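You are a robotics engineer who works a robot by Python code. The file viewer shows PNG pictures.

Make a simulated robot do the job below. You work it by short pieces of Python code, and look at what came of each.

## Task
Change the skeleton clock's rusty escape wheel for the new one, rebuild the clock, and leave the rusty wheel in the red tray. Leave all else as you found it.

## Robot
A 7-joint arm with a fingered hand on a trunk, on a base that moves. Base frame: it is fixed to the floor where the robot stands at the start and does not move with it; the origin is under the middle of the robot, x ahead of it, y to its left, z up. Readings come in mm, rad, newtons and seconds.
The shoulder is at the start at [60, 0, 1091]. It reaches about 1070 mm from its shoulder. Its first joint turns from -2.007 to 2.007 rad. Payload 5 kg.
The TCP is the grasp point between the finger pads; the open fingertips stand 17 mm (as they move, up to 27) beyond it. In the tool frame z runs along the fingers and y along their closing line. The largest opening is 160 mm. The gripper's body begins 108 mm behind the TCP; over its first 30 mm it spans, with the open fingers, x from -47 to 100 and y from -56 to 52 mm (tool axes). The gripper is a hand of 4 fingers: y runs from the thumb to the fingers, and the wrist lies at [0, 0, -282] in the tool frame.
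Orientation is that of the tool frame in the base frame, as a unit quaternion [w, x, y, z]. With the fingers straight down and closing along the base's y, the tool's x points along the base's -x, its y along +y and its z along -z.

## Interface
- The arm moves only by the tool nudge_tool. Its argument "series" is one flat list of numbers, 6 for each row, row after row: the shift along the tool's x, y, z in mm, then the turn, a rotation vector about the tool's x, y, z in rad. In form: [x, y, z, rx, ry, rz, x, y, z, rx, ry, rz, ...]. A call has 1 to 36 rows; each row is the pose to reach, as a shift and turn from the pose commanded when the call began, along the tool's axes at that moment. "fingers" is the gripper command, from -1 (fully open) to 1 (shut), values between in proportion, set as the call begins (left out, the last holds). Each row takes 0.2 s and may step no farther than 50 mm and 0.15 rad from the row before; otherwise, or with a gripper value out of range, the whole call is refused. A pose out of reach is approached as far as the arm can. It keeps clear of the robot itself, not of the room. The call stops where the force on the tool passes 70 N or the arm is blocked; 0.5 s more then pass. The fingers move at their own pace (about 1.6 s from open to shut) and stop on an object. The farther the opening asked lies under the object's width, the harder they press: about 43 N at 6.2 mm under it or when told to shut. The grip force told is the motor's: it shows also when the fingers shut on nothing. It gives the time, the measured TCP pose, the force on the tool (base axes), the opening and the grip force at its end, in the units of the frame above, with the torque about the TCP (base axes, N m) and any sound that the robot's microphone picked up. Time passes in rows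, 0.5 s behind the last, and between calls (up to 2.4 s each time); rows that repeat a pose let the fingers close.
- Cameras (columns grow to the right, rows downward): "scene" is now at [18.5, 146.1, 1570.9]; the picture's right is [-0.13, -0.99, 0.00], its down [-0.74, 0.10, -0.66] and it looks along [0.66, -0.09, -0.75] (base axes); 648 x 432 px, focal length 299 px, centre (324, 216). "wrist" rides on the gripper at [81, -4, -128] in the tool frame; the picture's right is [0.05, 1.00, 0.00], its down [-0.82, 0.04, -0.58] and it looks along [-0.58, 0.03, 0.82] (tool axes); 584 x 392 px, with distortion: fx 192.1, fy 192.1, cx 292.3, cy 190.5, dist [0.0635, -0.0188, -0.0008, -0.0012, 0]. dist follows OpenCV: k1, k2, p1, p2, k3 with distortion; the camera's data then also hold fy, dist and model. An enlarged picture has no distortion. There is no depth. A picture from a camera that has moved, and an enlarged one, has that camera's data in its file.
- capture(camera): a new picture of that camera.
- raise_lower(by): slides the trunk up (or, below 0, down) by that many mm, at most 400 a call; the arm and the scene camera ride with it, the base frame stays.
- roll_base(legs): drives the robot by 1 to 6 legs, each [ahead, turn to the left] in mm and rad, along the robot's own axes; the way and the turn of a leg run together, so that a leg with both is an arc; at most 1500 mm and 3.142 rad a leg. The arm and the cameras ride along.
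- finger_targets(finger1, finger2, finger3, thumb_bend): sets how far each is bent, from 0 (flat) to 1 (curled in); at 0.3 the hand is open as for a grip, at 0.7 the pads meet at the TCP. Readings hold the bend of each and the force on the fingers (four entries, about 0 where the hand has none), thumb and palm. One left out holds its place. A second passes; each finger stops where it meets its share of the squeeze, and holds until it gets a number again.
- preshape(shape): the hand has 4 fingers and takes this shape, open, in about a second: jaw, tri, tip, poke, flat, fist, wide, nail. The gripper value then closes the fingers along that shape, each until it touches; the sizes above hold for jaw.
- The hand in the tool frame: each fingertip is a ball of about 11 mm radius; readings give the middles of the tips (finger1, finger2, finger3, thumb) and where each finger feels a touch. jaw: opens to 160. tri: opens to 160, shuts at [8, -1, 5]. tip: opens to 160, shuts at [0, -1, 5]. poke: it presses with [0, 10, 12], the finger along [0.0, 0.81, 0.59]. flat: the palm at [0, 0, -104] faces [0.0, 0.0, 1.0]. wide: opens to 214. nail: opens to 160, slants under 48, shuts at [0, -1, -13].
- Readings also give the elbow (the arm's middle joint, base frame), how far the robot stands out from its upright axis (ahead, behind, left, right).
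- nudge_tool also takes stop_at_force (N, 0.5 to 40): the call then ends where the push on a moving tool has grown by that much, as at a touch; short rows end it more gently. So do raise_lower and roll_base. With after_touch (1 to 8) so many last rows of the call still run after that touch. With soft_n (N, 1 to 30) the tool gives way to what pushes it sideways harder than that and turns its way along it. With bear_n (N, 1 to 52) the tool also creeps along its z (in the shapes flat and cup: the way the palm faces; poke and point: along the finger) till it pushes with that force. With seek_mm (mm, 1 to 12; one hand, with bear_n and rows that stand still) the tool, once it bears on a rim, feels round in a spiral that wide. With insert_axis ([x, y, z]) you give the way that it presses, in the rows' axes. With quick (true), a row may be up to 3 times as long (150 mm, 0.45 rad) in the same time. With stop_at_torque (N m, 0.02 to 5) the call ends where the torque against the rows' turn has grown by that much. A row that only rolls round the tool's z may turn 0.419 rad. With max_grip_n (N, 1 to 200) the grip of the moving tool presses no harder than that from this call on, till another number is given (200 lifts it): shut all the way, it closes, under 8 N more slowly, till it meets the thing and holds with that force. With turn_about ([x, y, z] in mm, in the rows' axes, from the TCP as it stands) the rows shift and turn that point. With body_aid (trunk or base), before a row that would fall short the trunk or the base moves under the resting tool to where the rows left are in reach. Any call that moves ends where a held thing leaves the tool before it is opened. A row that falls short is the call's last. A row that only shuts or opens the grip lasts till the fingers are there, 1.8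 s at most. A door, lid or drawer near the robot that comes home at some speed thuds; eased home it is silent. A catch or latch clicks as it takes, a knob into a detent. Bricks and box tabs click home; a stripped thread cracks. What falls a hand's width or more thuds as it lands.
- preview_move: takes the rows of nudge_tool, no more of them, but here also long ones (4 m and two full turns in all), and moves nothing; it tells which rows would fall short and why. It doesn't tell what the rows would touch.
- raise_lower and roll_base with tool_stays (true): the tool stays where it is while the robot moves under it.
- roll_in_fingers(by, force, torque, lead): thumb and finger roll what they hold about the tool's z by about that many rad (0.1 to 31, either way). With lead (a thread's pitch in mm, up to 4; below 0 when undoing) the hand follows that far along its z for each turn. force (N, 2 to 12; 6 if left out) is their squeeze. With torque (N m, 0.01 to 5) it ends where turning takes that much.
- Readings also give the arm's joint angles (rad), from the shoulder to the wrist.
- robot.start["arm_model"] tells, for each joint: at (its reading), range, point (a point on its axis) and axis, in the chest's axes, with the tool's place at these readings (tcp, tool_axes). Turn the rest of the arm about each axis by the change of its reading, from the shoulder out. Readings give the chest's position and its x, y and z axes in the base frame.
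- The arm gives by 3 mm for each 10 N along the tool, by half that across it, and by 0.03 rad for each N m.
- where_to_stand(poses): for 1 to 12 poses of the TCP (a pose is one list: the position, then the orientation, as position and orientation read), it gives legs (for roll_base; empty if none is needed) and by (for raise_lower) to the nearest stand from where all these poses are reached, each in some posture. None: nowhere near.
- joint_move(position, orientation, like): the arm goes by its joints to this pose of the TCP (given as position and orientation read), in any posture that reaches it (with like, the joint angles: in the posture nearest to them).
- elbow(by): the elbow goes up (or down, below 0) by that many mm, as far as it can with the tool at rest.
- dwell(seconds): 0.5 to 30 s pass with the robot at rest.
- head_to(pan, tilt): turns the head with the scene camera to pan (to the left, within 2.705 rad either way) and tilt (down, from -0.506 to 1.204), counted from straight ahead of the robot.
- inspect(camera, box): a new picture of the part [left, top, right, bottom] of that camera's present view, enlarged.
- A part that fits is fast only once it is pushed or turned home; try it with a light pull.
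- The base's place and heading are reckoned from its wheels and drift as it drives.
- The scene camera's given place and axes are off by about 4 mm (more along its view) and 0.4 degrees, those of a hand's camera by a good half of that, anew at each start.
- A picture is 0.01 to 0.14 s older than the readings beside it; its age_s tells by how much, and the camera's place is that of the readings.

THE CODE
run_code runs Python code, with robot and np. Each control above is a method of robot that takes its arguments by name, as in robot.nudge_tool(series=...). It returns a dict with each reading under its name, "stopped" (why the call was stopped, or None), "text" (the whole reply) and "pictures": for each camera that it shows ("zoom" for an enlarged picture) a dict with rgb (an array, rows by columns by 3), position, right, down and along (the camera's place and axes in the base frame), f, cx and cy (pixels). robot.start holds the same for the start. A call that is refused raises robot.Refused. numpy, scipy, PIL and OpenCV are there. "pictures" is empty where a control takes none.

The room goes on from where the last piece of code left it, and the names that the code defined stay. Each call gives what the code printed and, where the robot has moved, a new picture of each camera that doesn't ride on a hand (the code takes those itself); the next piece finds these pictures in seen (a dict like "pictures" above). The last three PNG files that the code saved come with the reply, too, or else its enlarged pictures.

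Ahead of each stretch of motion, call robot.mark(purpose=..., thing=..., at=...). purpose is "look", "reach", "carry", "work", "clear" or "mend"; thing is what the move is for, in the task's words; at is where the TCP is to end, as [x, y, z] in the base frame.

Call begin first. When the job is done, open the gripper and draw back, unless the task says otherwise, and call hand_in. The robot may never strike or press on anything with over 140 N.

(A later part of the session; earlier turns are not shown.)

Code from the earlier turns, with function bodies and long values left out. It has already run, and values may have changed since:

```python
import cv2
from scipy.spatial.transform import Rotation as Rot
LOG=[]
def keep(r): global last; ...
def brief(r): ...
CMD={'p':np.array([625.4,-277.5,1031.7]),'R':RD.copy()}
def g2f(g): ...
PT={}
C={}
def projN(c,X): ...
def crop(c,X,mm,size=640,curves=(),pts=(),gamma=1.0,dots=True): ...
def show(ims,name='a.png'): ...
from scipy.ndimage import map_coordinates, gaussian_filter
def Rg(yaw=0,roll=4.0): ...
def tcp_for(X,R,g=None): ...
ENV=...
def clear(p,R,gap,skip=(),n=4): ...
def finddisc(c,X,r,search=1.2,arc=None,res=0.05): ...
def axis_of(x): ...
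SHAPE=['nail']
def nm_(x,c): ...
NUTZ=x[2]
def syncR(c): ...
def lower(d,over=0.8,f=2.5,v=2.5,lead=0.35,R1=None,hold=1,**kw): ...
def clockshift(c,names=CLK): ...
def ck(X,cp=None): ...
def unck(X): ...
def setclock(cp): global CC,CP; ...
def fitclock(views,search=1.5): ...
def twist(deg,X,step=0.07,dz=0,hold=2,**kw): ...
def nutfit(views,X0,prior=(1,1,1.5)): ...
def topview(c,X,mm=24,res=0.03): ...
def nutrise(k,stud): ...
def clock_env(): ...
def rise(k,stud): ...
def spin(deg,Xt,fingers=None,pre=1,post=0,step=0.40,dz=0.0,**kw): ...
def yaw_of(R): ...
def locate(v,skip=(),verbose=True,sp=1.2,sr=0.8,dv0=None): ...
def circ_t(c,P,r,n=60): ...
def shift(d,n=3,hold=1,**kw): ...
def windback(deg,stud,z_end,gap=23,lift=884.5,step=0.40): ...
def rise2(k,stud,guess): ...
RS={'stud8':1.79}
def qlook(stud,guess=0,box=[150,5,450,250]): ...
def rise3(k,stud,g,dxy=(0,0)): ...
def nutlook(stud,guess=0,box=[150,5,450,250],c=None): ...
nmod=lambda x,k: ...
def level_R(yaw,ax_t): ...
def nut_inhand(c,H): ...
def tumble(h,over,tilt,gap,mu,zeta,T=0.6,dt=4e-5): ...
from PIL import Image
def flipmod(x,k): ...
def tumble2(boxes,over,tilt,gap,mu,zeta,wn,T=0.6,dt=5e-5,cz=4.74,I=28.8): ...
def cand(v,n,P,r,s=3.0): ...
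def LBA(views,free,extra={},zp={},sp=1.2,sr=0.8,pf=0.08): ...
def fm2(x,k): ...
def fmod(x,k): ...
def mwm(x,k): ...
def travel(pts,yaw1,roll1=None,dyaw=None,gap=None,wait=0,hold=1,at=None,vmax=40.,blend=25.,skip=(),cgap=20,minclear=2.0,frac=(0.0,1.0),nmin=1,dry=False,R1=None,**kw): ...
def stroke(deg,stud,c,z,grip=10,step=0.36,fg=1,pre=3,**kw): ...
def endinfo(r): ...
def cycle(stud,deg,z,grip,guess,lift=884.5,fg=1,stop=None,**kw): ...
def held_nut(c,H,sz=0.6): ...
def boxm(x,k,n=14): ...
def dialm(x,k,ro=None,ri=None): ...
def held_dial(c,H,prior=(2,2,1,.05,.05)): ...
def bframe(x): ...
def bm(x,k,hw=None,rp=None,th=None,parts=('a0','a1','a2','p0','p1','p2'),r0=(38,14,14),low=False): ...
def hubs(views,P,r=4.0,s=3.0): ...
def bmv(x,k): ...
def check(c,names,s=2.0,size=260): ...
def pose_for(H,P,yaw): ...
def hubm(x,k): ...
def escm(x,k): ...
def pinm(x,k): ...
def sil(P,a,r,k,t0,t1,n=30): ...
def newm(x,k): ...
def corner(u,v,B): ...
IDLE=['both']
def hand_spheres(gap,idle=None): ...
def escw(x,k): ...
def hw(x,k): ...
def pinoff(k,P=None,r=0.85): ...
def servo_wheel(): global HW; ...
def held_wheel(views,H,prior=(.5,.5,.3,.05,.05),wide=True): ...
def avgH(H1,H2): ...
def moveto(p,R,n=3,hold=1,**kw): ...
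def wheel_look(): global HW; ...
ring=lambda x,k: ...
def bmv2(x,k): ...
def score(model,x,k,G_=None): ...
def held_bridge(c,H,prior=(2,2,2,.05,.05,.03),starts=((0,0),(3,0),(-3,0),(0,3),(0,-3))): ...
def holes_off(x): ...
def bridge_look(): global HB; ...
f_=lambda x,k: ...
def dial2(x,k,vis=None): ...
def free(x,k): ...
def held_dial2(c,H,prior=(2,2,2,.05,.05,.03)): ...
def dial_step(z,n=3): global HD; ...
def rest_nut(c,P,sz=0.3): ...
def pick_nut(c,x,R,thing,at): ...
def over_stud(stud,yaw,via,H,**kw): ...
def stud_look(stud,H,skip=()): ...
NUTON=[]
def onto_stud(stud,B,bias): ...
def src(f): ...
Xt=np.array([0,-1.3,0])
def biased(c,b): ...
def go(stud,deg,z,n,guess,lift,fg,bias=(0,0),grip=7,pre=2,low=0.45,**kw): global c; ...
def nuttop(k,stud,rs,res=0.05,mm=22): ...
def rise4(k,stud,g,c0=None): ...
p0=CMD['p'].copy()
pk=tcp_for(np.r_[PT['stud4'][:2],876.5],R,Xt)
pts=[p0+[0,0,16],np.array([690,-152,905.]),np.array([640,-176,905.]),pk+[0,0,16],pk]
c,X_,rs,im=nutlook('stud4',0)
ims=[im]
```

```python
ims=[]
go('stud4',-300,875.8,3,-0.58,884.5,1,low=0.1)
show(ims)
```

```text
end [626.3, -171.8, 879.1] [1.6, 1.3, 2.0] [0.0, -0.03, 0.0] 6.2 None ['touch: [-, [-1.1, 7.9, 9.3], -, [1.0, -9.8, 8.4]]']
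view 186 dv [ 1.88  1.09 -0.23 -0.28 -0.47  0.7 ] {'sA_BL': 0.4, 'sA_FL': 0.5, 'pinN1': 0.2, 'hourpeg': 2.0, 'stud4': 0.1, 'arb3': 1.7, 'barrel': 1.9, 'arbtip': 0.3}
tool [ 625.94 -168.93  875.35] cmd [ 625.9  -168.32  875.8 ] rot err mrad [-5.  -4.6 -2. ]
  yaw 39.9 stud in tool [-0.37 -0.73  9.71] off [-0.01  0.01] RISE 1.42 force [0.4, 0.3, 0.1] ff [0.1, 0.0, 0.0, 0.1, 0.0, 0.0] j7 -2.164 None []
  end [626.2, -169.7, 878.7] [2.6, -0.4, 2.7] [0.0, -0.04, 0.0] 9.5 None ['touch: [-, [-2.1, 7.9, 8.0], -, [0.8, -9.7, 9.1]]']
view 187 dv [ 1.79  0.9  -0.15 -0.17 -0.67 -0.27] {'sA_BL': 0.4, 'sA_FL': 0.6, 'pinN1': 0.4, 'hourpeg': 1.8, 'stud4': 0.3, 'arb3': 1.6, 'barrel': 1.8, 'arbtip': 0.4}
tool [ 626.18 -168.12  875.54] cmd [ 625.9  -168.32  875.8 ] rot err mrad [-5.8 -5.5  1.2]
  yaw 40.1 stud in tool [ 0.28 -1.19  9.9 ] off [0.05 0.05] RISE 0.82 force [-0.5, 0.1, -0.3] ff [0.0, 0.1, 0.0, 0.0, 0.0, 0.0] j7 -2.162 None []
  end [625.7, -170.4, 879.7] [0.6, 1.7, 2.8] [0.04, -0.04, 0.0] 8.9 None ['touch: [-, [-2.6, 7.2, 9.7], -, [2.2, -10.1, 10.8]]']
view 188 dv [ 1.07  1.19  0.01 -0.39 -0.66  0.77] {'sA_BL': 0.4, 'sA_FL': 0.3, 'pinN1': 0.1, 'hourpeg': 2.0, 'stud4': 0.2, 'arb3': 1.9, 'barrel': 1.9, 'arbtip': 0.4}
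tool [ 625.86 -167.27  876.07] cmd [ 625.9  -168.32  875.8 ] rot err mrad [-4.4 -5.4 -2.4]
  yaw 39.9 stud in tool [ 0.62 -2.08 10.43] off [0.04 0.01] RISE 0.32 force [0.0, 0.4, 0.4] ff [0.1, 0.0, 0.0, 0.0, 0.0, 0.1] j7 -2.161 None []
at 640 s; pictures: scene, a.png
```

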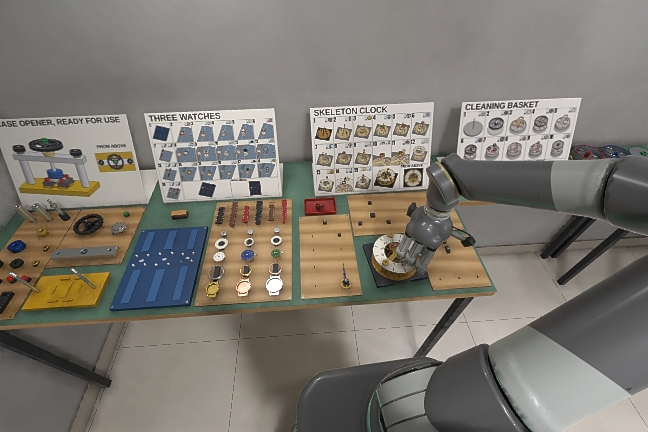

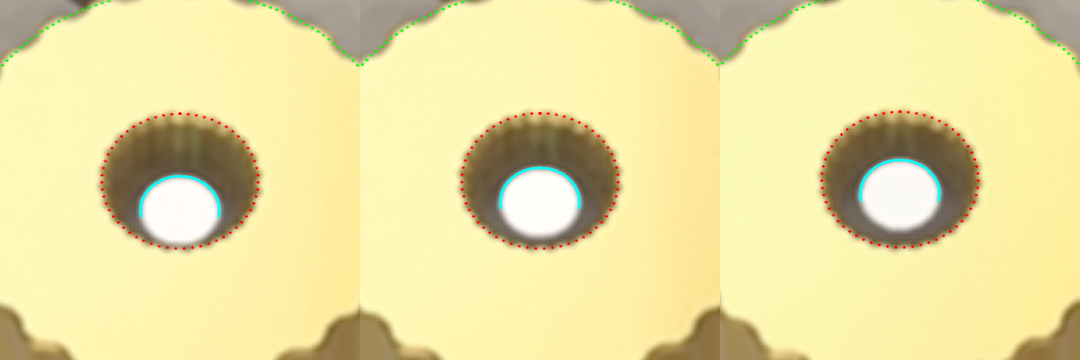

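```python
def yawnow(r):
    q=r['orientation']; return yaw_of(Rot.from_quat([q[1],q[2],q[3],q[0]]).as_matrix())
r=stroke(-300,'stud4',c,875.8,grip=9,step=0.24,fg=1,pre=2,stop_at_torque=0.06); brief(r); print('yaw',yawnow(r))
c,X_,rs,im=nutlook('stud4',-0.3)
x,im2=rise4(c,'stud4',0); print(x.round(2))
show([im,crop(c,np.r_[PT['stud4'][:2],868],60,360,gamma=0.8)])
```

```text
stopped: None | t=645.2 position=[627.1, -172.4, 879.3] orientation=[0.003, 0.763, -0.646, 0.003] force=[0.5, 0.3, 3.2] wrist_torque=[-0.01, 0.04, 0.03] finger_gap=5.6 grasp_force=5.0 finger forces=[0.0, 2.7, 0.0, 0.0, 3.7, 0.0] fingertips=[[30.2, 3.2, 4.3], [0.0, 14.9, 6.1], [-29.6, 7.3, 4.4], [0.0, -15.3, 3.1]]
   > touch: [-, [-1.0, 8.0, 10.9], -, [-1.9, -9.8, 10.5]]
   > joints allow a turn about the tool's z of: [2.793, -6.109]
yaw 99.49345928465826
view 189 dv [ 1.89  1.95 -0.59  0.22 -0.34 -1.17] {'sA_BL': 0.2, 'sA_FL': 1.1, 'pinN1': 1.0, 'hourpeg': 1.1, 'stud4': 0.9, 'barrel': 1.1, 'arbtip': 0.4}
tool [ 626.61 -170.94  877.81] cmd [ 625.46 -169.54  875.8 ] rot err mrad [-5.7 -2.4 -5.4]
  yaw 99.7 stud in tool [-1.63 -0.54 12.15] off [0.16 0.01] RISE -0.04 force [0.5, 0.3, 3.2] ff [0.0, 2.7, 0.0, 0.0, 3.7, 0.0] j7 2.59 None []
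[ 6.2687e+02 -1.6925e+02 -5.7000e-01  1.5000e+00  2.8400e+00]
at 645 s; pictures: scene, a.png
```

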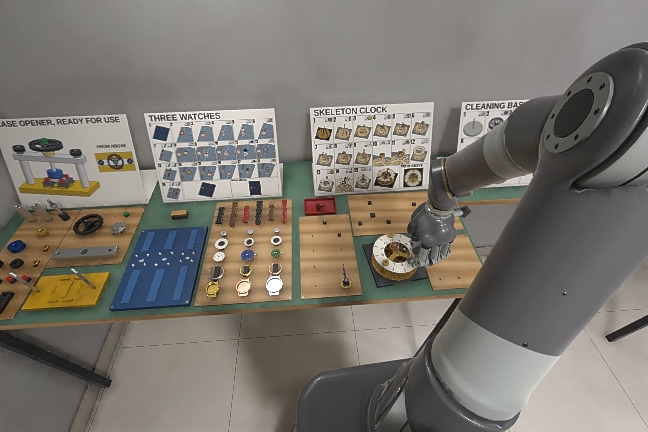

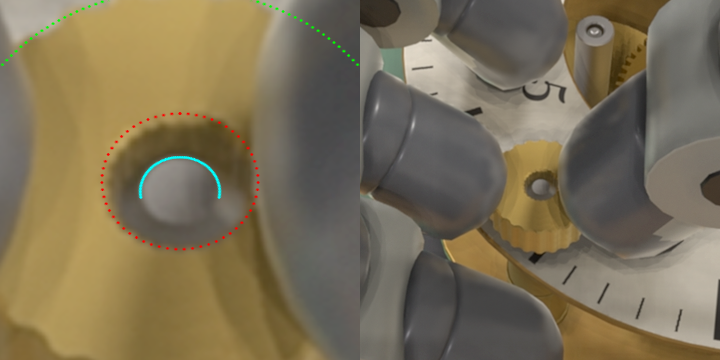

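```python
RS['stud4']=0.; ENV['nut4']=('cyl',*PT['stud4'][:2],9.3,802,866.6)
R0=CMD['R'].copy(); P0=CMD['p']+R0@Xt; print(yaw_of(R0),P0)
A=np.radians(((40-yaw_of(R0))%360)); print('turn',np.degrees(A))
S8=PT['stud8']; W=[]
def at_(t,z): return np.r_[P0[:2]+(S8[:2]-P0[:2])*t+np.array([-8,0])*np.sin(np.pi*t),z]
a=0
for t,z,da in [(0,P0[2],0),(0,P0[2]+5,0),(0.02,891,0.05),(0.12,900,0.14),(0.32,904,0.14),(0.56,904,0.14),(0.78,903,0.14),(0.94,897,0.14),(1,888,0.14)]: a+=da; W.append((at_(t,z),a))
rest=A-a-0.08; n=int(np.ceil(rest/0.40+0.6)); w_=np.ones(n); w_[0]=w_[-1]=0.7
for s_ in np.cumsum(w_)/w_.sum(): W.append((at_(1,888),a+rest*s_))
W+=[(at_(1,882),A),(at_(1,877.5),A),(at_(1,876.5),A)]
worst=[]
for i in range(len(W)-1):
    for u in (0,0.33,0.66):
        P=W[i][0]*(1-u)+W[i+1][0]*u; an=W[i][1]*(1-u)+W[i+1][1]*u; Rr=R0@Rot.from_euler('z',-an).as_matrix()
        worst.append((clear(P-Rr@Xt,Rr,23,('nut4','stud4','pillar4','nut8','stud8','pillar8','dial'),n=1)[0],i))
print(len(W),sorted(worst,key=lambda t:t[0][1])[:4], np.abs(np.diff([w[1] for w in W])).max())
rows=[np.r_[R0.T@(P-P0),0,0,-an] for P,an in W]
```

```text
100.0 [ 627.73103261 -170.72263982  876.85244164]
turn 300.0
24 [((('finger', 'stack'), np.float64(4.3)), 9), ((('finger', 'stack'), np.float64(4.4)), 13), ((('finger', 'stack'), np.float64(4.4)), 13), ((('finger', 'stack'), np.float64(4.5)), 9)] 0.3742094522792101
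at 645 s; pictures: none, as the robot has not moved
```

```python
pk=tcp_for(np.r_[S8[:2],876.5],Rg(40,0),Xt)
robot.mark(purpose='reach',thing='nut',at=[float(v) for v in pk])
r=keep(robot.nudge_tool(series=[float(x) for x in np.ravel(rows)],turn_about=Xt.tolist(),fingers=g2f(23))); brief(r)
CMD['R']=R0@Rot.from_euler('z',-A).as_matrix(); CMD['p']=W[-1][0]-CMD['R']@Xt
c,X_,rs,im=nutlook('stud8',0); RS['stud8']=rs; show([im,crop(c,np.r_[PT['stud8'][:2],868],70,360,gamma=0.8)])
```

```text
stopped: None | t=651.5 position=[617.7, -73.2, 876.9] orientation=[0.002, -0.342, 0.94, -0.003] force=[1.0, 0.2, 0.1] wrist_torque=[0.0, 0.0, 0.01] finger_gap=23.2 grasp_force=0.0 finger forces=[0.0, 0.1, 0.0, 0.0, 0.2, 0.0] fingertips=[[30.3, 21.3, 6.2], [0.3, 22.1, 6.1], [-29.7, 22.7, 5.8], [-0.4, -24.1, 4.0]]
   > joints allow a turn about the tool's z of: [5.585, -1.047]
view 190 dv [-0.39 -0.3   0.26 -0.08  0.1   0.41] {'sB_FL': 0.2, 'pinR2': 0.4, 'stud4': 0.5, 'arb3': 1.0, 'barrel': 2.6, 'arbtip': 0.6}
tool [617.87 -72.26 876.09] cmd [619.42 -73.36 876.5 ] rot err mrad [-3.5 -5.7  0.7]
  yaw 40.0 stud in tool [-0.37 -2.92 10.46] off [-0.16  0.07] RISE 3.22 force [1.0, 0.2, 0.1] ff [0.0, 0.1, 0.0, 0.0, 0.2, 0.0] j7 -1.902 None []
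at 651 s; pictures: scene, a.png
```

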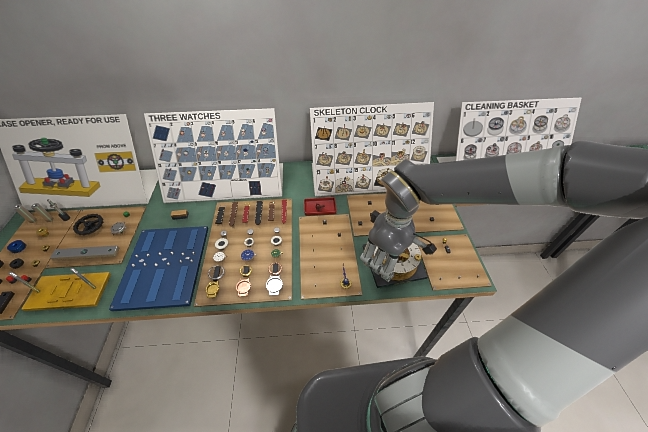

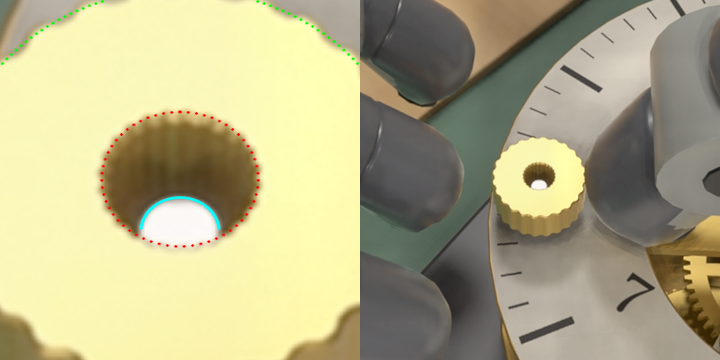

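```python
robot.mark(purpose='work',thing='nut',at=[float(S8[0]),float(S8[1]),876.])
ims=[im]
go('stud8',-300,876.2,2,-0.55,884.5,1,pre=3)
show(ims)
```

```text
end [620.1, -75.1, 878.4] [1.5, 3.8, 0.1] [0.02, -0.02, 0.02] 6.8 None ['touch: [-, [-0.8, 7.2, 7.4], -, [0.9, -7.8, 6.5]]']
view 191 dv [-0.11  0.09  0.85  0.06 -0.29  0.12] {'sB_FL': 0.2, 'pinR2': 0.5, 'stud4': 0.3, 'arb3': 0.9, 'barrel': 2.6, 'arbtip': 0.7}
tool [620.35 -74.32 875.85] cmd [619.42 -73.36 876.2 ] rot err mrad [-2.4 -5.8 -2.6]
  yaw 39.9 stud in tool [ 0.09  0.23 10.2 ] off [-0.06  0.13] RISE 2.69 force [0.6, 0.7, 1.5] ff [0.0, 0.0, 0.0, 0.0, 0.0, 0.0] j7 -1.904 None []
  end [619.3, -76.5, 879.0] [1.7, -0.7, 0.5] [-0.01, 0.0, 0.06] 7.6 None ['touch: [-, [-1.7, 6.7, 8.1], -, [1.9, -10.4, 8.7]]']
view 192 dv [ 0.29  1.16 -1.04  0.46 -0.35 -1.06] {'sB_FL': 0.1, 'pinR2': 1.0, 'stud4': 0.2, 'arb3': 1.3, 'barrel': 2.1, 'arbtip': 0.7}
tool [618.52 -72.58 876.45] cmd [619.42 -73.36 876.2 ] rot err mrad [-5.  -6.3  2.6]
  yaw 40.1 stud in tool [-0.02 -2.25 10.82] off [-0.2   0.02] RISE 2.07 force [-0.6, 0.0, 0.2] ff [0.0, 0.1, 0.0, 0.1, 0.0, 0.0] j7 -1.908 None []
at 670 s; pictures: scene, a.png
```

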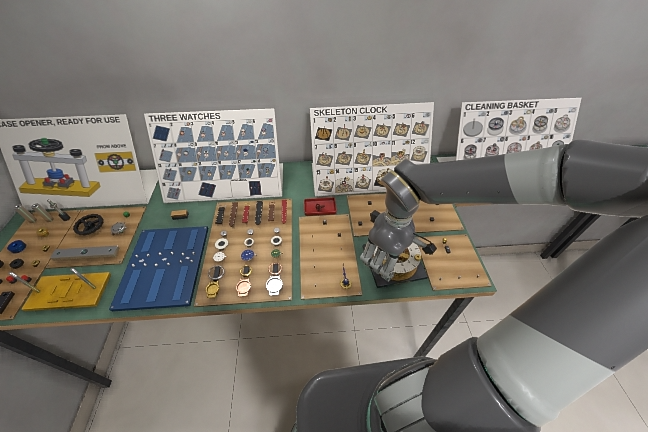

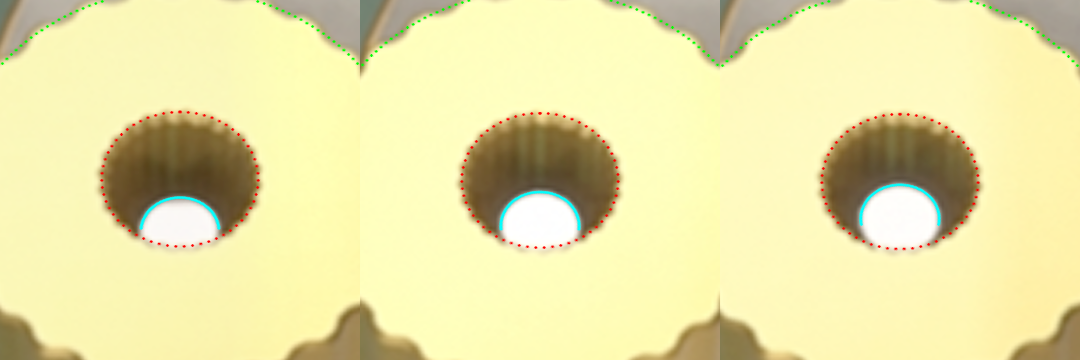

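```python
ims=[]
go('stud8',-300,875.8,3,-0.58,884.5,1,low=0.1)
show(ims)
```

```text
end [619.5, -76.3, 878.9] [2.3, 2.8, 0.6] [0.02, 0.0, 0.03] 5.3 None ['touch: [-, [-0.9, 7.7, 6.7], -, [0.9, -9.4, 7.7]]']
view 193 dv [ 0.16 -0.04  0.51  0.35 -0.04 -0.07] {'sB_FL': 0.2, 'pinR2': 0.5, 'stud4': 0.2, 'stud8': 0.6, 'arb3': 1.3, 'barrel': 2.2, 'arbtip': 0.9}
tool [618.99 -73.4  876.23] cmd [619.42 -73.36 875.8 ] rot err mrad [-2.4 -4.4 -3.6]
  yaw 39.8 stud in tool [-0.27 -1.43 10.59] off [-0.1   0.01] RISE 1.65 force [-0.5, -0.1, 0.1] ff [0.0, 0.0, 0.1, 0.1, 0.0, 0.1] j7 -1.908 None []
  end [620.8, -76.4, 878.5] [2.3, 3.2, 1.7] [0.05, -0.04, 0.02] 7.2 None ['touch: [-, [-0.9, 8.0, 7.3], -, [1.4, -9.5, 6.6]]']
view 194 dv [ 0.74  1.27  0.27  0.17  0.03 -0.56] {'sB_FL': 0.1, 'pinR2': 0.4, 'stud4': 0.3, 'stud8': 0.7, 'arb3': 1.2, 'barrel': 2.1, 'arbtip': 1.0}
tool [619.49 -74.07 875.24] cmd [619.42 -73.36 875.8 ] rot err mrad [-0.9 -3.9  0.4]
  yaw 40.0 stud in tool [-0.3  -0.64  9.6 ] off [-0.09 -0.01] RISE 1.03 force [0.3, 0.4, -0.6] ff [0.1, 0.1, 0.0, 0.0, 0.0, 0.1] j7 -1.918 None []
  end [618.3, -75.8, 878.3] [1.5, -0.3, 1.4] [-0.01, -0.02, 0.0] 4.1 None ['touch: [-, [-0.9, 7.6, 9.0], -, [1.3, -11.0, 9.4]]']
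view 195 dv [ 1.04  1.64  0.27  0.63 -0.74 -0.7 ] {'sB_FL': 0.4, 'pinR2': 0.6, 'stud4': 0.3, 'stud8': 0.6, 'arb3': 1.1, 'barrel': 2.3, 'arbtip': 1.2}
tool [619.22 -72.92 875.93] cmd [619.42 -73.36 875.8 ] rot err mrad [-1.5 -1.  -0.1]
  yaw 40.0 stud in tool [ 0.14 -1.68 10.29] off [-0.05  0.05] RISE 0.47 force [0.3, -0.1, -0.6] ff [0.1, 0.1, 0.0, 0.0, 0.0, 0.0] j7 -1.925 None []
at 699 s; pictures: scene, a.png
```

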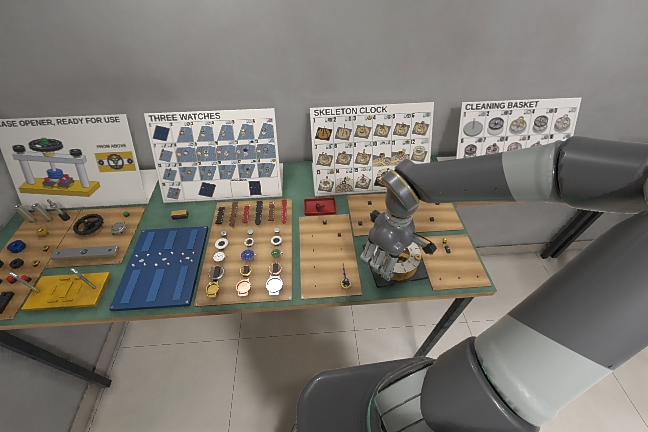

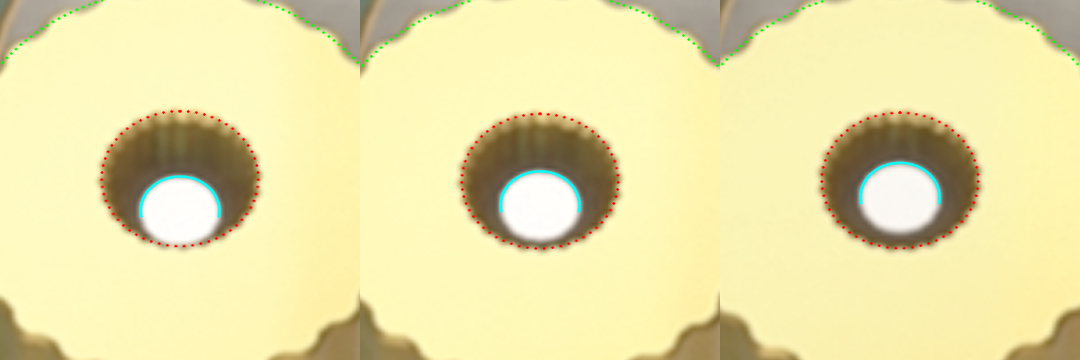

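```python
r=stroke(-300,'stud8',c,875.8,grip=7,step=0.32,fg=1,pre=2); brief(r); print('yaw',yawnow(r))
c,X_,rs,im=nutlook('stud8',-0.45)
x,im2=rise4(c,'stud8',0); print(x.round(2))
show([im,crop(c,np.r_[PT['stud8'][:2],868],60,360,gamma=0.8)])
for i,l in enumerate(LOG):
    if 'position' in l and np.hypot(l['position'][0]-618,l['position'][1]+73)<8 and l['position'][2]<863 and l['t']<200: print(i,l['t'],l['position'],l['wrist_torque'],l['force'],l.get('grasp_force'),l.get('finger forces'),l['finger_gap'],l['stopped'],round(yawnow(l)))
```

```text
stopped: None | t=703.8 position=[618.1, -76.8, 879.4] orientation=[0.0, 0.765, -0.644, 0.002] force=[-0.6, -0.2, 3.6] wrist_torque=[-0.02, 0.0, 0.03] finger_gap=6.8 grasp_force=5.0 finger forces=[0.0, 3.8, 0.1, 0.0, 4.1, 0.0] fingertips=[[29.6, 6.9, 5.4], [-0.4, 16.1, 6.7], [-29.6, 3.0, 4.4], [-0.3, -18.4, 3.7]]
   > touch: [-, [-0.5, 7.6, 9.5], -, [0.3, -10.0, 9.3]]
   > joints allow a turn about the tool's z of: [0.349, -6.283]
yaw 99.81686423350602
view 196 dv [ 1.11  2.09  0.53 -0.07 -0.   -0.9 ] {'stud4': 0.2, 'stud8': 0.5, 'stud12': 1.0, 'arb3': 2.4, 'barrel': 2.2, 'arbtip': 1.7}
tool [619.54 -74.64 876.69] cmd [618.97 -74.59 875.8 ] rot err mrad [-1.9 -4.4 -3.6]
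  yaw 99.8 stud in tool [-0.2  -0.66 11.05] off [-0.05  0.01] RISE -0.13 force [-0.6, -0.2, 3.6] ff [0.0, 3.8, 0.1, 0.0, 4.1, 0.0] j7 2.77 None []
[ 6.2021e+02 -7.4330e+01 -5.2000e-01  1.5400e+00  2.8400e+00]
20 43.6 [616.4, -71.7, 857.9] [0.03, 0.01, -0.01] [0.1, -0.1, 1.0] 0.1 [0.0, 0.0, 0.0, 0.1, 0.0, 0.0] 27.3 None -65
21 45.1 [615.6, -72.3, 857.0] [0.0, 0.02, 0.06] [1.8, 1.5, 0.5] 10.0 [0.1, 8.1, 0.0, 0.1, 5.8, 0.0] 11.2 None -65
22 46.0 [615.5, -72.4, 857.0] [-0.03, 0.04, -0.01] [2.9, 1.8, -0.4] 7.4 [0.1, 8.4, 0.1, 0.0, 5.7, 0.0] 121.5 None -65
25 50.3 [615.6, -73.9, 856.8] [-0.01, -0.05, 0.0] [0.4, -0.1, 0.1] 0.0 [0.0, 0.0, 0.1, 0.0, 0.0, 0.0] 26.0 None -65
26 52.2 [615.8, -73.8, 857.1] [-0.03, 0.01, 0.03] [0.4, -1.0, 1.0] 14.6 [0.0, 11.5, 0.0, 0.0, 10.8, 0.0] 11.7 None -65
27 54.8 [614.7, -70.6, 858.5] [0.0, 0.04, -0.01] [0.1, -0.9, 3.6] 14.5 [0.0, 11.3, 0.1, 0.0, 12.0, 0.0] 10.3 None -27
31 101.2 [621.2, -74.5, 857.4] [0.02, 0.01, 0.0] [0.7, -0.2, 0.8] 0.1 [0.0, 0.0, 0.0, 0.0, 0.0, 0.1] 24.8 None -66
32 104.0 [619.9, -74.5, 857.5] [-0.04, 0.0, -0.01] [-1.4, 0.2, 1.4] 7.4 [0.0, 6.5, 0.0, 0.0, 6.2, 0.0] 11.6 None 14
33 105.2 [619.9, -74.4, 857.8] [0.01, -0.03, 0.0] [-1.4, -0.8, 0.6] 6.4 [0.0, 6.2, 0.0, 0.0, 5.9, 0.0] 11.3 None 14
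at 704 s; pictures: scene, a.png
```

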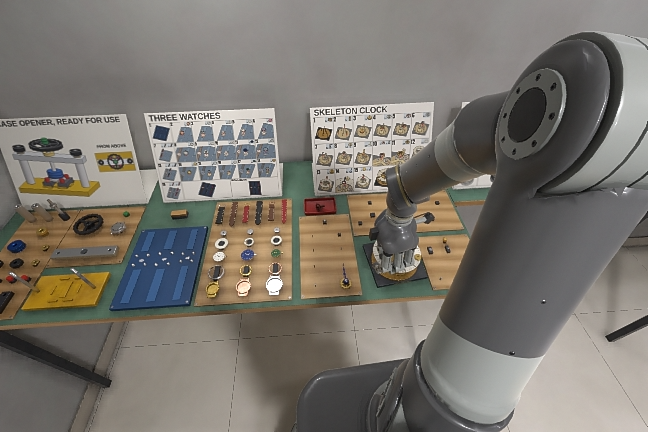

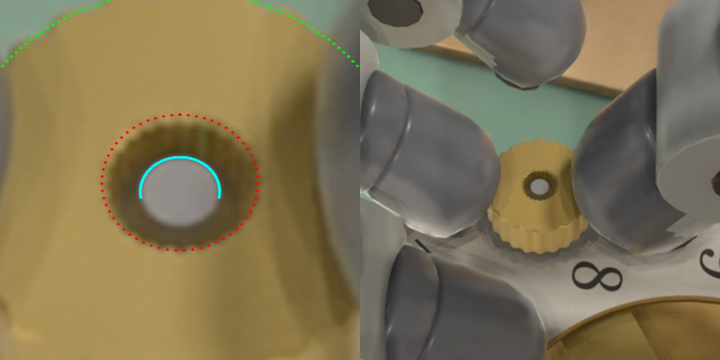

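```python
RS['stud8']=0.; ENV['nut8']=('cyl',*PT['stud8'][:2],9.3,802,866.6); NUTON[:]=[]
syncR(c); p0=CMD['p'].copy(); print(p0,yaw_of(CMD['R']))
R=Rg(-125,0); top=tcp_for(np.r_[PT['stud4'][:2],897.],R,Xt)
pts=[p0+[0,0,16],np.array([610,-100,904.]),np.array([614,-150,904.]),top]
travel(pts,-125,0,dyaw=135,gap=23,cgap=23,wait=1,hold=0,vmax=30,blend=10,frac=(0.1,1.0),skip=('nut8','stud8','pillar8','dial'),dry=True)
SHAPE[0]='nail'; IDLE[0]='both'
for s,ys in (('stud4',(-110,-125,-150,-175,-190)),('stud12',(-40,-60,-80,-110,-130)),('stud8',(30,10,-10,-30,-50))):
    for y in ys: print(s,y,clear(tcp_for(np.r_[PT[s][:2],862.3],Rg(y,0),Xt),Rg(y,0),19,(s,'nut'+s[4:],'pillar'+s[4:]),n=3))
SHAPE[0]='jaw'
```

```text
[619.5945985  -74.65154571 875.61149663] 99.79531357998728
23 rows; turn 135 clearance [(('finger', 'nut4'), 16.2), (('thumb', 'nut4'), 16.8), (('finger', 'stud4'), 19.0), (('finger', 'barrel'), 19.5)]
stud4 -110 [(('thumb', 'dial'), np.float64(6.5)), (('finger', 'dial'), np.float64(7.0)), (('idle', 'dial'), np.float64(9.1))]
stud4 -125 [(('thumb', 'dial'), np.float64(6.5)), (('finger', 'dial'), np.float64(7.0)), (('idle', 'dial'), np.float64(23.7))]
stud4 -150 [(('thumb', 'dial'), np.float64(6.5)), (('finger', 'dial'), np.float64(7.3)), (('thumb', 'barrel'), np.float64(22.9))]
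stud4 -175 [(('thumb', 'dial'), np.float64(6.5)), (('finger', 'dial'), np.float64(8.9)), (('thumb', 'stack'), np.float64(15.2))]
stud4 -190 [(('thumb', 'stack'), np.float64(4.3)), (('thumb', 'dial'), np.float64(6.5)), (('finger', 'dial'), np.float64(9.9))]
stud12 -40 [(('thumb', 'dial'), np.float64(6.5)), (('finger', 'dial'), np.float64(8.2)), (('thumb', 'mwdisc'), np.float64(10.4))]
stud12 -60 [(('thumb', 'mw'), np.float64(5.5)), (('thumb', 'dial'), np.float64(6.5)), (('thumb', 'mwdisc'), np.float64(7.4))]
stud12 -80 [(('thumb', 'stack'), np.float64(-2.7)), (('thumb', 'mw'), np.float64(2.1)), (('thumb', 'dial'), np.float64(6.5))]
stud12 -110 [(('thumb', 'mw'), np.float64(5.7)), (('thumb', 'dial'), np.float64(6.5)), (('thumb', 'mwdisc'), np.float64(7.3))]
stud12 -130 [(('thumb', 'dial'), np.float64(6.5)), (('finger', 'dial'), np.float64(8.4)), (('thumb', 'mwdisc'), np.float64(10.1))]
stud8 30 [(('thumb', 'stack'), np.float64(0.2)), (('thumb', 'dial'), np.float64(6.5)), (('finger', 'dial'), np.float64(10.3))]
stud8 10 [(('thumb', 'dial'), np.float64(6.5)), (('finger', 'dial'), np.float64(9.4)), (('thumb', 'stack'), np.float64(13.6))]
stud8 -10 [(('thumb', 'dial'), np.float64(6.5)), (('finger', 'dial'), np.float64(8.0)), (('idle', 'parked'), np.float64(17.8))]
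stud8 -30 [(('thumb', 'dial'), np.float64(6.5)), (('finger', 'dial'), np.float64(7.0)), (('idle', 'blade'), np.float64(19.4))]
stud8 -50 [(('thumb', 'dial'), np.float64(6.5)), (('finger', 'dial'), np.float64(7.0)), (('idle', 'dial'), np.float64(21.1))]
at 704 s; pictures: none, as the robot has not moved
```

```python
robot.mark(purpose='reach',thing='nut',at=[float(top[0]),float(top[1]),862.3])
travel(pts,-125,0,dyaw=135,gap=23,cgap=23,wait=1,hold=0,vmax=30,blend=10,frac=(0.1,1.0),skip=('nut8','stud8','pillar8','dial'))
keep(robot.preshape(shape='nail')); SHAPE[0]='nail'; brief(last)
zs=[0,-0.5,-1.5,-3,-5,-8,-12,-18,-24,-27.5,-28,-28]
r=keep(robot.nudge_tool(series=[float(v) for v in np.ravel([np.r_[CMD['R'].T@np.array([0,0,z]),0,0,0] for z in zs])],fingers=g2f(19))); CMD['p']=CMD['p']+[0,0,zs[-1]]; brief(r)
c,X_,rs,im=nutlook('stud4',0,box=[70,0,500,290]); syncR(c); print(rise4(c,'stud4',0)[0].round(2)); show([im,crop(c,np.r_[PT['stud4'][:2],866],70,360,gamma=0.8)])
```

```text
23 rows; turn 135 clearance [(('finger', 'nut4'), 16.2), (('thumb', 'nut4'), 16.8), (('finger', 'stud4'), 19.0), (('finger', 'barrel'), 19.5)]
stopped: None | t=709.6 position=[627.3, -171.0, 897.0] orientation=[0.003, 0.886, 0.464, 0.0] force=[0.2, 0.2, 0.2] wrist_torque=[0.02, -0.02, -0.04] finger_gap=23.1 grasp_force=0.1 finger forces=[0.0, 0.0, 0.0, 0.0, 0.0, 0.1] fingertips=[[30.7, 22.0, 7.2], [-0.2, 23.6, 6.7], [-30.6, 22.2, 6.3], [0.5, -24.7, 3.4]]
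   > joints allow a turn about the tool's z of: [2.967, -3.665]
stopped: None | t=710.5 position=[627.3, -171.1, 897.0] orientation=[0.003, 0.887, 0.463, -0.001] force=[-0.4, -0.4, 0.2] wrist_torque=[-0.02, -0.01, 0.01] finger_gap=159.2 grasp_force=0.0 finger forces=[0.0, 0.0, 0.0, 0.1, 0.0, 0.0] fingertips=[[30.2, 115.4, -5.6], [-0.3, 89.0, 7.1], [-30.0, 116.0, -8.5], [-0.7, -89.3, 5.9]]
stopped: None | t=715.7 position=[626.8, -171.8, 871.5] orientation=[0.002, 0.887, 0.463, -0.002] force=[0.1, 0.0, -0.2] wrist_torque=[0.02, 0.0, 0.02] finger_gap=19.1 grasp_force=0.1 finger forces=[0.0, 0.1, 0.0, 0.1, 0.0, 0.0] fingertips=[[29.9, 124.6, -15.4], [0.3, 20.2, -12.3], [-29.7, 125.0, -15.5], [0.0, -21.3, -14.0]]
   > joints allow a turn about the tool's z of: [5.061, -3.665]
view 197 dv [-1.95  2.11 -0.21  0.58 -0.44  0.11] {'sA_BL': 0.6, 'sA_FR': 0.2, 'pinN1': 0.6, 'pinN2': 0.2, 'pinN3': 0.2, 'hourpeg': 0.9, 'stud4': 0.5, 'stud8': 1.3, 'stud12': 2.8, 'arb3': 1.9, 'barrel': 3.0, 'arbtip': 0.6}
tool [ 627.94 -170.49  869.31] cmd [ 627.8  -170.06  869.  ] rot err mrad [-5.7  0.8  2.1]
  yaw -124.9 stud in tool [ 0.36 -1.64  3.65] off [0.06 0.04] RISE -0.03 force [0.1, 0.0, -0.2] ff [0.0, 0.1, 0.0, 0.1, 0.0, 0.0] j7 0.401 None []
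[ 6.2680e+02 -1.6927e+02 -3.0000e-02  1.5500e+00  3.0600e+00]
at 716 s; pictures: scene, a.png
```

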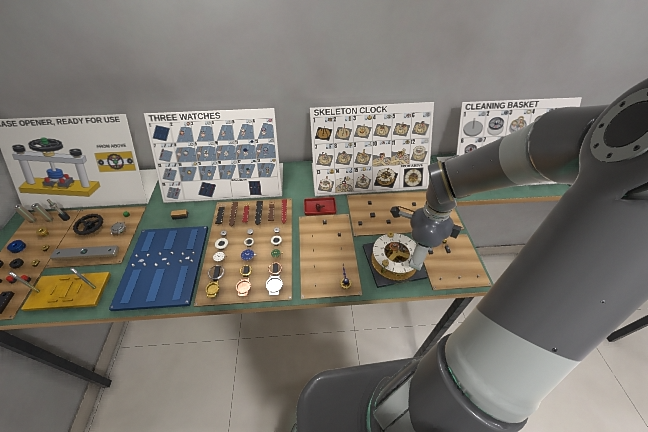

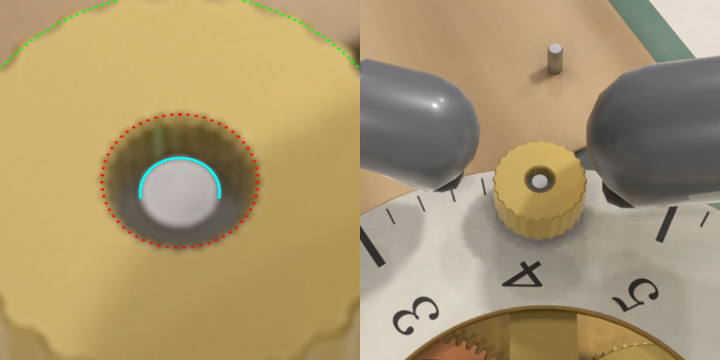

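```python
def knurl(k,stud,rs=0.):
    X,_=finddisc(k,np.r_[PT[stud][:2],NUTZ+rs],3.04,2.0,res=0.06)
    az=np.arctan2(*(X-k['position'])[[1,0]]); th=az+np.radians(np.arange(-37.5,37.5,0.25)); rr=np.arange(7.6,10.0,0.03)
    P=X+np.stack([np.cos(th)[:,None]*rr,np.sin(th)[:,None]*rr,0*th[:,None]*rr],-1)
    uv=projN(k,P.reshape(-1,3)).reshape(len(th),len(rr),2).astype(np.float32)-.5
    im=cv2.remap(k['rgb'],uv[...,0],uv[...,1],cv2.INTER_CUBIC).astype(np.float32)
    g=np.linalg.norm(np.gradient(gaussian_filter(im,(2,2,0)),axis=1),axis=2)**3; e=(g*rr).sum(1)/g.sum(1); e-=np.polyval(np.polyfit(th-az,e,2),th-az)
    z=(e*np.exp(1j*24*th)).mean()*2; return round(float(np.degrees(np.angle(z))/24%15),1),round(float(abs(z)),3)
def snug(stud,c,deg=-37.5,grip=12,tq=0.10,z=857.):
    R=CMD['R']; P=c['tp']+c['tR']@Xt; d=np.r_[(PT[stud]-P)[:2],z-P[2]]
    lower(d,over=0,f=3,v=5,hold=0)
    a=np.radians(deg); n=int(np.ceil(abs(a)/0.08))
    rows=[np.zeros(6)]*3+[np.r_[0,0,0,0,0,-a*t] for t in np.arange(1,n+1)/n]
    y0=yawnow(last); r=keep(robot.nudge_tool(series=[float(x) for x in np.ravel(rows)],turn_about=Xt.tolist(),fingers=1,max_grip_n=grip,stop_at_torque=tq)); brief(r)
    dy=(yawnow(r)-y0+180)%360-180; print('hand turned',round(dy,1))
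    CMD['R']=R@Rot.from_euler('z',-np.radians(dy)).as_matrix()
    k,X_,rs,im=nutlook(stud,0,box=[70,0,500,290]); syncR(k); print('knurl before',knurl(c,stud),'after',knurl(k,stud))
    show([im,crop(k,np.r_[PT[stud][:2],866],50,360,gamma=0.8)]); return k
print([knurl(C[v],'stud4',r_) for v,r_ in ((186,1.42),(187,0.82),(188,0.32),(189,0),(197,0))])
robot.mark(purpose='work',thing='nut',at=[float(PT['stud4'][0]),float(PT['stud4'][1]),857.])
c=snug('stud4',c)
```

```text
[(3.5, 0.153), (6.8, 0.188), (8.3, 0.171), (13.5, 0.138), (12.5, 0.192)]
stopped: None | t=716.8 position=[626.8, -169.9, 858.4] orientation=[0.002, 0.887, 0.463, -0.002] force=[0.6, -0.1, 0.2] wrist_torque=[0.02, -0.03, 0.01] finger_gap=19.1 grasp_force=0.0 finger forces=[0.0, 0.0, 0.1, 0.0, 0.0, 0.0] fingertips=[[29.9, 124.6, -15.4], [0.3, 20.2, -12.3], [-29.7, 125.0, -15.5], [0.0, -21.3, -14.0]]
   > joints allow a turn about the tool's z of: [5.061, -3.665]
stopped: None | t=720.0 position=[627.6, -171.5, 860.4] orientation=[-0.001, 0.988, 0.154, -0.003] force=[-0.4, 0.0, 4.0] wrist_torque=[0.02, 0.01, 0.04] finger_gap=11.2 grasp_force=12.1 finger forces=[0.1, 10.2, 0.0, 0.1, 10.6, 0.1] fingertips=[[29.7, 94.4, 4.7], [0.4, 14.9, -11.7], [-30.5, 96.2, 3.3], [-0.7, -18.2, -14.5]]
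   > touch: [-, [-0.4, 6.4, -7.7], -, [-0.1, -8.8, -8.0]]
   > joints allow a turn about the tool's z of: [4.363, -4.363]
hand turned -37.4
view 198 dv [-0.57  1.99 -0.26  1.93  0.12 -0.67] {'sA_BL': 0.8, 'sA_FL': 0.2, 'sC_FR': 1.2, 'pinN1': 0.4, 'hourpeg': 1.0, 'stud4': 1.1, 'stud8': 0.2, 'arb3': 3.4, 'barrel': 2.8, 'arbtip': 2.7}
tool [ 626.69 -170.31  857.49] cmd [ 627.81 -170.06  857.  ] rot err mrad [ 7.   4.5 -0.3]
  yaw -162.3 stud in tool [ 0.46 -1.01 -8.16] off [0.12 0.1 ] RISE -0.13 force [-0.4, 0.0, 4.0] ff [0.1, 10.2, 0.0, 0.1, 10.6, 0.1] j7 0.981 None []
knurl before (12.5, 0.192) after (4.7, 0.186)
at 720 s; pictures: scene, a.png
```

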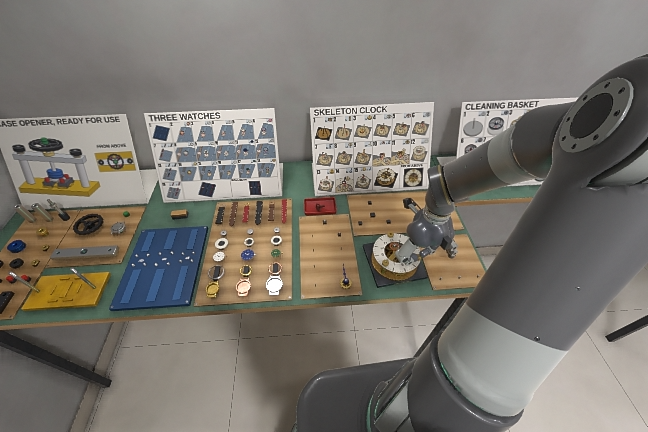

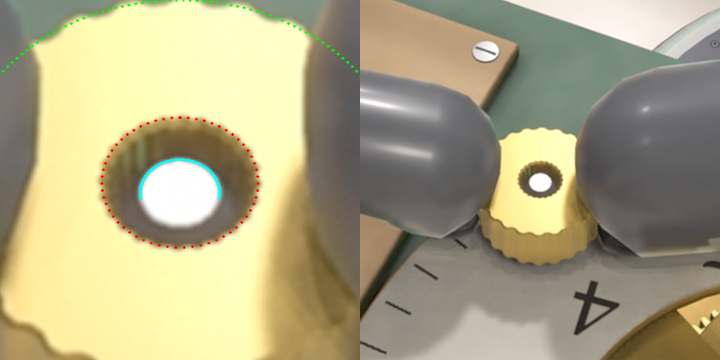

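```python
T=[]
for i in range(12):
    q=robot.capture(camera='wrist')
    if i==0: print(q.keys()); print(q['text'])
    if 'wrist_torque' in q: T.append(q['wrist_torque'])
print(np.array(T), np.mean(T,0) if T else None)
z=robot.inspect(camera='scene',box=[305,98,440,198]); Image.fromarray(z['pictures']['zoom']['rgb']).save('a.png')
```

```text
dict_keys(['stopped', 'text', 'taken', 'pictures'])
taken
[] None
at 720 s; pictures: a.png
```

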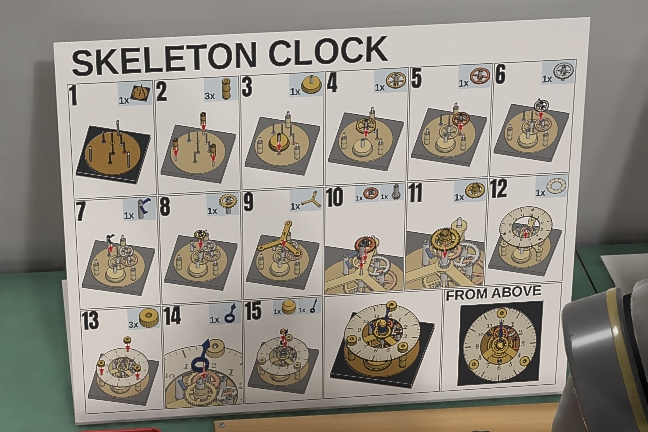

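```python
known=('t:','position','orientation','force:','wrist_torque','finger_gap','grasp_force','shape','bend','finger forces','fingertips','joint angles','elbow','trunk travel','robot x','stands out','chest','head pan','touch','joints allow','mean force','stopped in row')
for i,l in enumerate(LOG):
    for s in l.get('text','').split('\n'):
        if not s.startswith(known): print(i,l.get('t'),s[:200])
print('nut4 out',[(v,knurl(C[v],'stud4',r_)) for v,r_ in ((64,0),(67,0.5),(68,1.1))])
print('nut4 in',[(v,knurl(C[v],'stud4',r_)) for v,r_ in ((183,3.2),(184,2.58),(185,2.04),(186,1.42),(187,0.82),(188,0.32),(189,0),(197,0),(198,-0.1))])
print('nut12 out',[(v,knurl(C[v],'stud12',r_)) for v,r_ in ((75,0),(77,0.3),(78,0.65))])
print('nut12 in',[(v,knurl(C[v],'stud12',r_)) for v,r_ in ((173,3.2),(174,2.8),(175,2.5),(176,2.0),(177,1.69),(178,1.24),(179,0.9),(180,0.5),(181,0.05),(182,-0.1))])
print('nut8 in',[(v,knurl(C[v],'stud8',r_)) for v,r_ in ((190,3.2),(191,2.69),(192,2.07),(193,1.65),(194,1.03),(195,0.47),(196,-0.1))])
print([ (l['t'],l['wrist_torque'][2]) for l in LOG[-12:]])
Image.fromarray(crop(c,np.r_[PT['stud4'][:2],860],40,700,gamma=0.8)['im']).save('a.png')
```

```text
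5 9.2 heard: pop
28 91.8 fingers rolled: -3.403
28 91.8 strokes: 4
28 91.8 stopped: the grip shut on nothing
82 275.5 out of reach, approached as far as the arm can: row 17 (row 17: joint 7 at its end (1 is at the shoulder); short by 8.0 mm and 0.175 rad)
nut4 out [(64, (1.9, 0.165)), (67, (11.3, 0.165)), (68, (5.6, 0.168))]
nut4 in [(183, (1.9, 0.158)), (184, (12.2, 0.155)), (185, (3.1, 0.15)), (186, (3.5, 0.153)), (187, (6.8, 0.188)), (188, (8.3, 0.171)), (189, (13.5, 0.138)), (197, (12.5, 0.192)), (198, (4.7, 0.186))]
nut12 out [(75, (7.8, 0.081)), (77, (8.0, 0.098)), (78, (7.9, 0.102))]
nut12 in [(173, (6.7, 0.179)), (174, (12.8, 0.169)), (175, (12.0, 0.155)), (176, (13.2, 0.166)), (177, (13.0, 0.145)), (178, (14.4, 0.166)), (179, (0.1, 0.169)), (180, (13.4, 0.179)), (181, (2.6, 0.171)), (182, (8.6, 0.199))]
nut8 in [(190, (6.9, 0.143)), (191, (2.3, 0.14)), (192, (6.8, 0.204)), (193, (1.0, 0.207)), (194, (1.2, 0.187)), (195, (6.5, 0.19)), (196, (14.8, 0.178))]
[(674.1, 0.03), (679.2, -0.03), (683.6, 0.02), (689.2, 0.0), (693.6, 0.0), (698.9, 0.02), (703.8, 0.03), (709.6, -0.04), (710.5, 0.01), (715.7, 0.02), (716.8, 0.01), (720.0, 0.04)]
at 720 s; pictures: a.png
```

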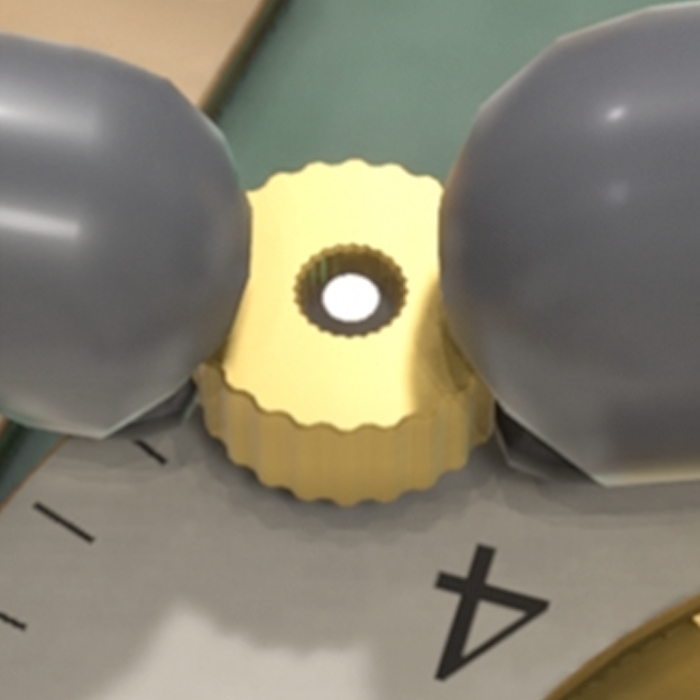

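```python
Rr=Rg(-174,0); print(clear(tcp_for(np.r_[PT['stud4'][:2],857.],Rr,Xt),Rr,11,('stud4','nut4','pillar4'),n=3))
def more(stud,c,deg,grip=12,tq=0.08,step=0.05):
    R=CMD['R']; a=np.radians(deg); n=int(np.ceil(abs(a)/step))
    rows=[np.r_[0,0,0,0,0,-a*t] for t in np.arange(1,n+1)/n]
    y0=yawnow(last); r=keep(robot.nudge_tool(series=[float(x) for x in np.ravel(rows)],turn_about=Xt.tolist(),max_grip_n=grip,stop_at_torque=tq)); brief(r)
    dy=(yawnow(r)-y0+180)%360-180; print('hand turned',round(dy,1))
    CMD['R']=R@Rot.from_euler('z',-np.radians(dy)).as_matrix()
    k,X_,rs,im=nutlook(stud,0,box=[70,0,500,290]); syncR(k); print('knurl before',knurl(c,stud),'after',knurl(k,stud))
    show([crop(c,np.r_[PT[stud][:2],862],36,600,gamma=0.8),crop(k,np.r_[PT[stud][:2],862],36,600,gamma=0.8)]); return k
c=more('stud4',c,-11)
```

```text
[(('thumb', 'dial'), np.float64(1.2)), (('finger', 'dial'), np.float64(2.6)), (('thumb', 'stack'), np.float64(14.5))]
stopped: None | t=721.0 position=[627.4, -171.5, 860.8] orientation=[0.0, 0.998, 0.06, -0.001] force=[0.8, -0.5, 3.8] wrist_torque=[0.01, -0.01, 0.06] finger_gap=10.3 grasp_force=12.2 finger forces=[0.0, 10.2, 0.0, 0.0, 10.3, 0.0] fingertips=[[29.7, 94.4, 4.7], [0.4, 14.9, -11.7], [-30.5, 96.2, 3.3], [-0.7, -18.2, -14.5]]
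   > touch: [-, [-1.0, 6.2, -7.4], -, [1.1, -8.8, -6.9]]
   > joints allow a turn about the tool's z of: [4.189, -4.538]
hand turned -10.8
view 199 dv [-0.79  2.38 -0.75  0.64 -1.38  0.89] {'sA_BL': 1.4, 'sA_FL': 0.8, 'sC_FR': 1.3, 'minpeg': 1.5, 'hourpeg': 1.3, 'stud4': 0.8, 'stud8': 0.8, 'arb3': 2.7, 'barrel': 2.7, 'arbtip': 0.6}
tool [ 626.38 -170.19  857.95] cmd [ 626.57 -170.41  856.29] rot err mrad [ 0.  -2.4  2.2]
  yaw -173.0 stud in tool [ 0.45 -0.93 -7.7 ] off [-0.    0.09] RISE -0.17 force [0.8, -0.5, 3.8] ff [0.0, 10.2, 0.0, 0.0, 10.3, 0.0] j7 1.155 None []
knurl before (4.7, 0.186) after (10.2, 0.183)
at 721 s; pictures: scene, a.png
```

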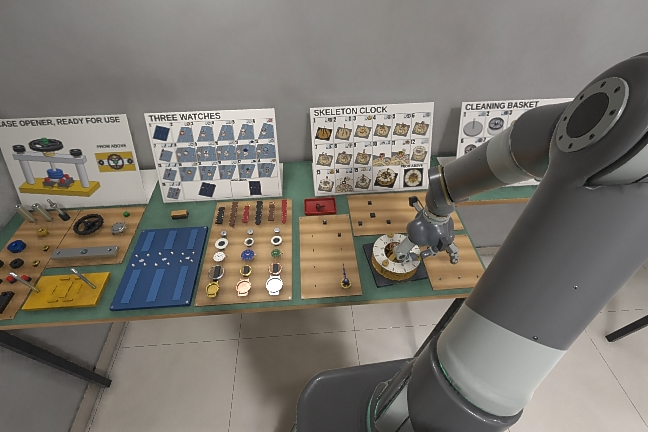

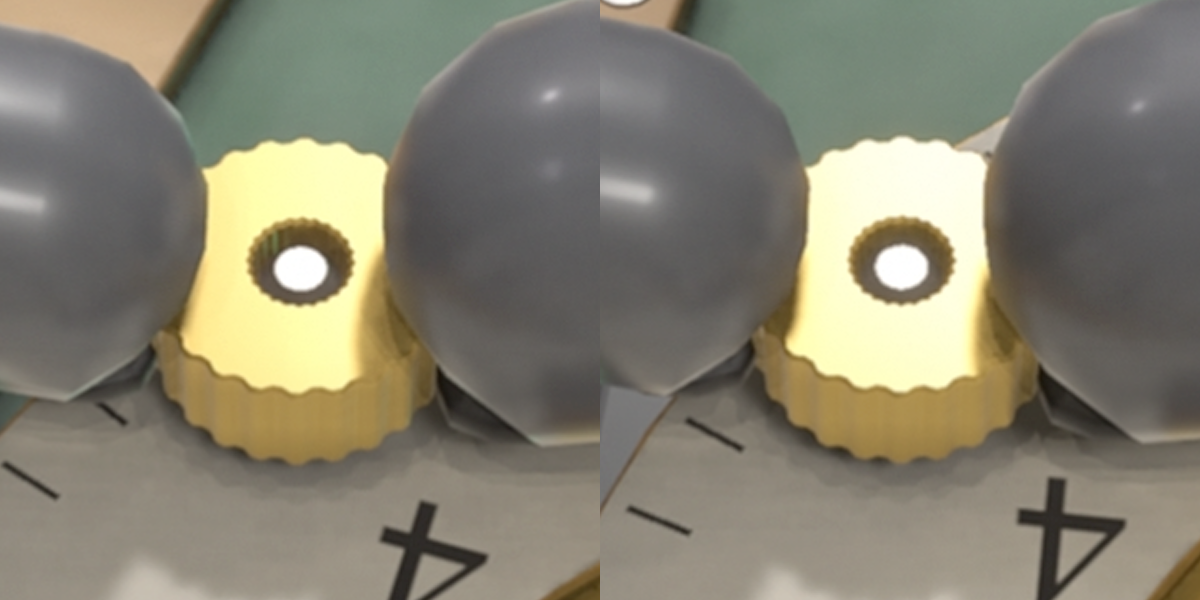

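```python
p0=CMD['p'].copy(); print(p0,yaw_of(CMD['R'])); IDLE[0]='both'
R=Rg(-15,0); pk=tcp_for(np.r_[PT['stud12'][:2],869.],R,Xt)
for y in (-15,-35,-50): print(y,clear(tcp_for(np.r_[PT['stud12'][:2],857],Rg(y,0),Xt),Rg(y,0),19,('stud12','nut12','pillar12'),n=4))
pts=[p0+[0,0,26],np.array([665,-180,900.]),np.array([718,-135,895.]),pk+[0,0,14],pk]
travel(pts,-15,0,gap=19,cgap=19,wait=2,hold=2,vmax=30,blend=12,frac=(0.12,0.92),skip=('nut4','stud4','pillar4','nut12','stud12','pillar12'),minclear=0.5,dry=True)
```

```text
[ 626.38243612 -170.28746254  856.8076455 ] -173.02074166698793
-15 [(('thumb', 'dial'), np.float64(1.2)), (('finger', 'dial'), np.float64(1.7)), (('thumb', 'arb4'), np.float64(13.0)), (('thumb', 'mwdisc'), np.float64(13.3))]
-35 [(('thumb', 'dial'), np.float64(1.2)), (('finger', 'dial'), np.float64(2.9)), (('thumb', 'mwdisc'), np.float64(7.5)), (('thumb', 'arb4'), np.float64(9.3))]
-50 [(('thumb', 'dial'), np.float64(1.2)), (('thumb', 'mwdisc'), np.float64(4.0)), (('finger', 'dial'), np.float64(4.3)), (('thumb', 'mw'), np.float64(5.7))]
32 rows; turn 158 clearance [(('thumb', 'dial'), 1.3), (('finger', 'dial'), 4.0), (('thumb', 'barrel'), 14.0), (('thumb', 'stack'), 16.0)]
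at 721 s; pictures: none, as the robot has not moved
```

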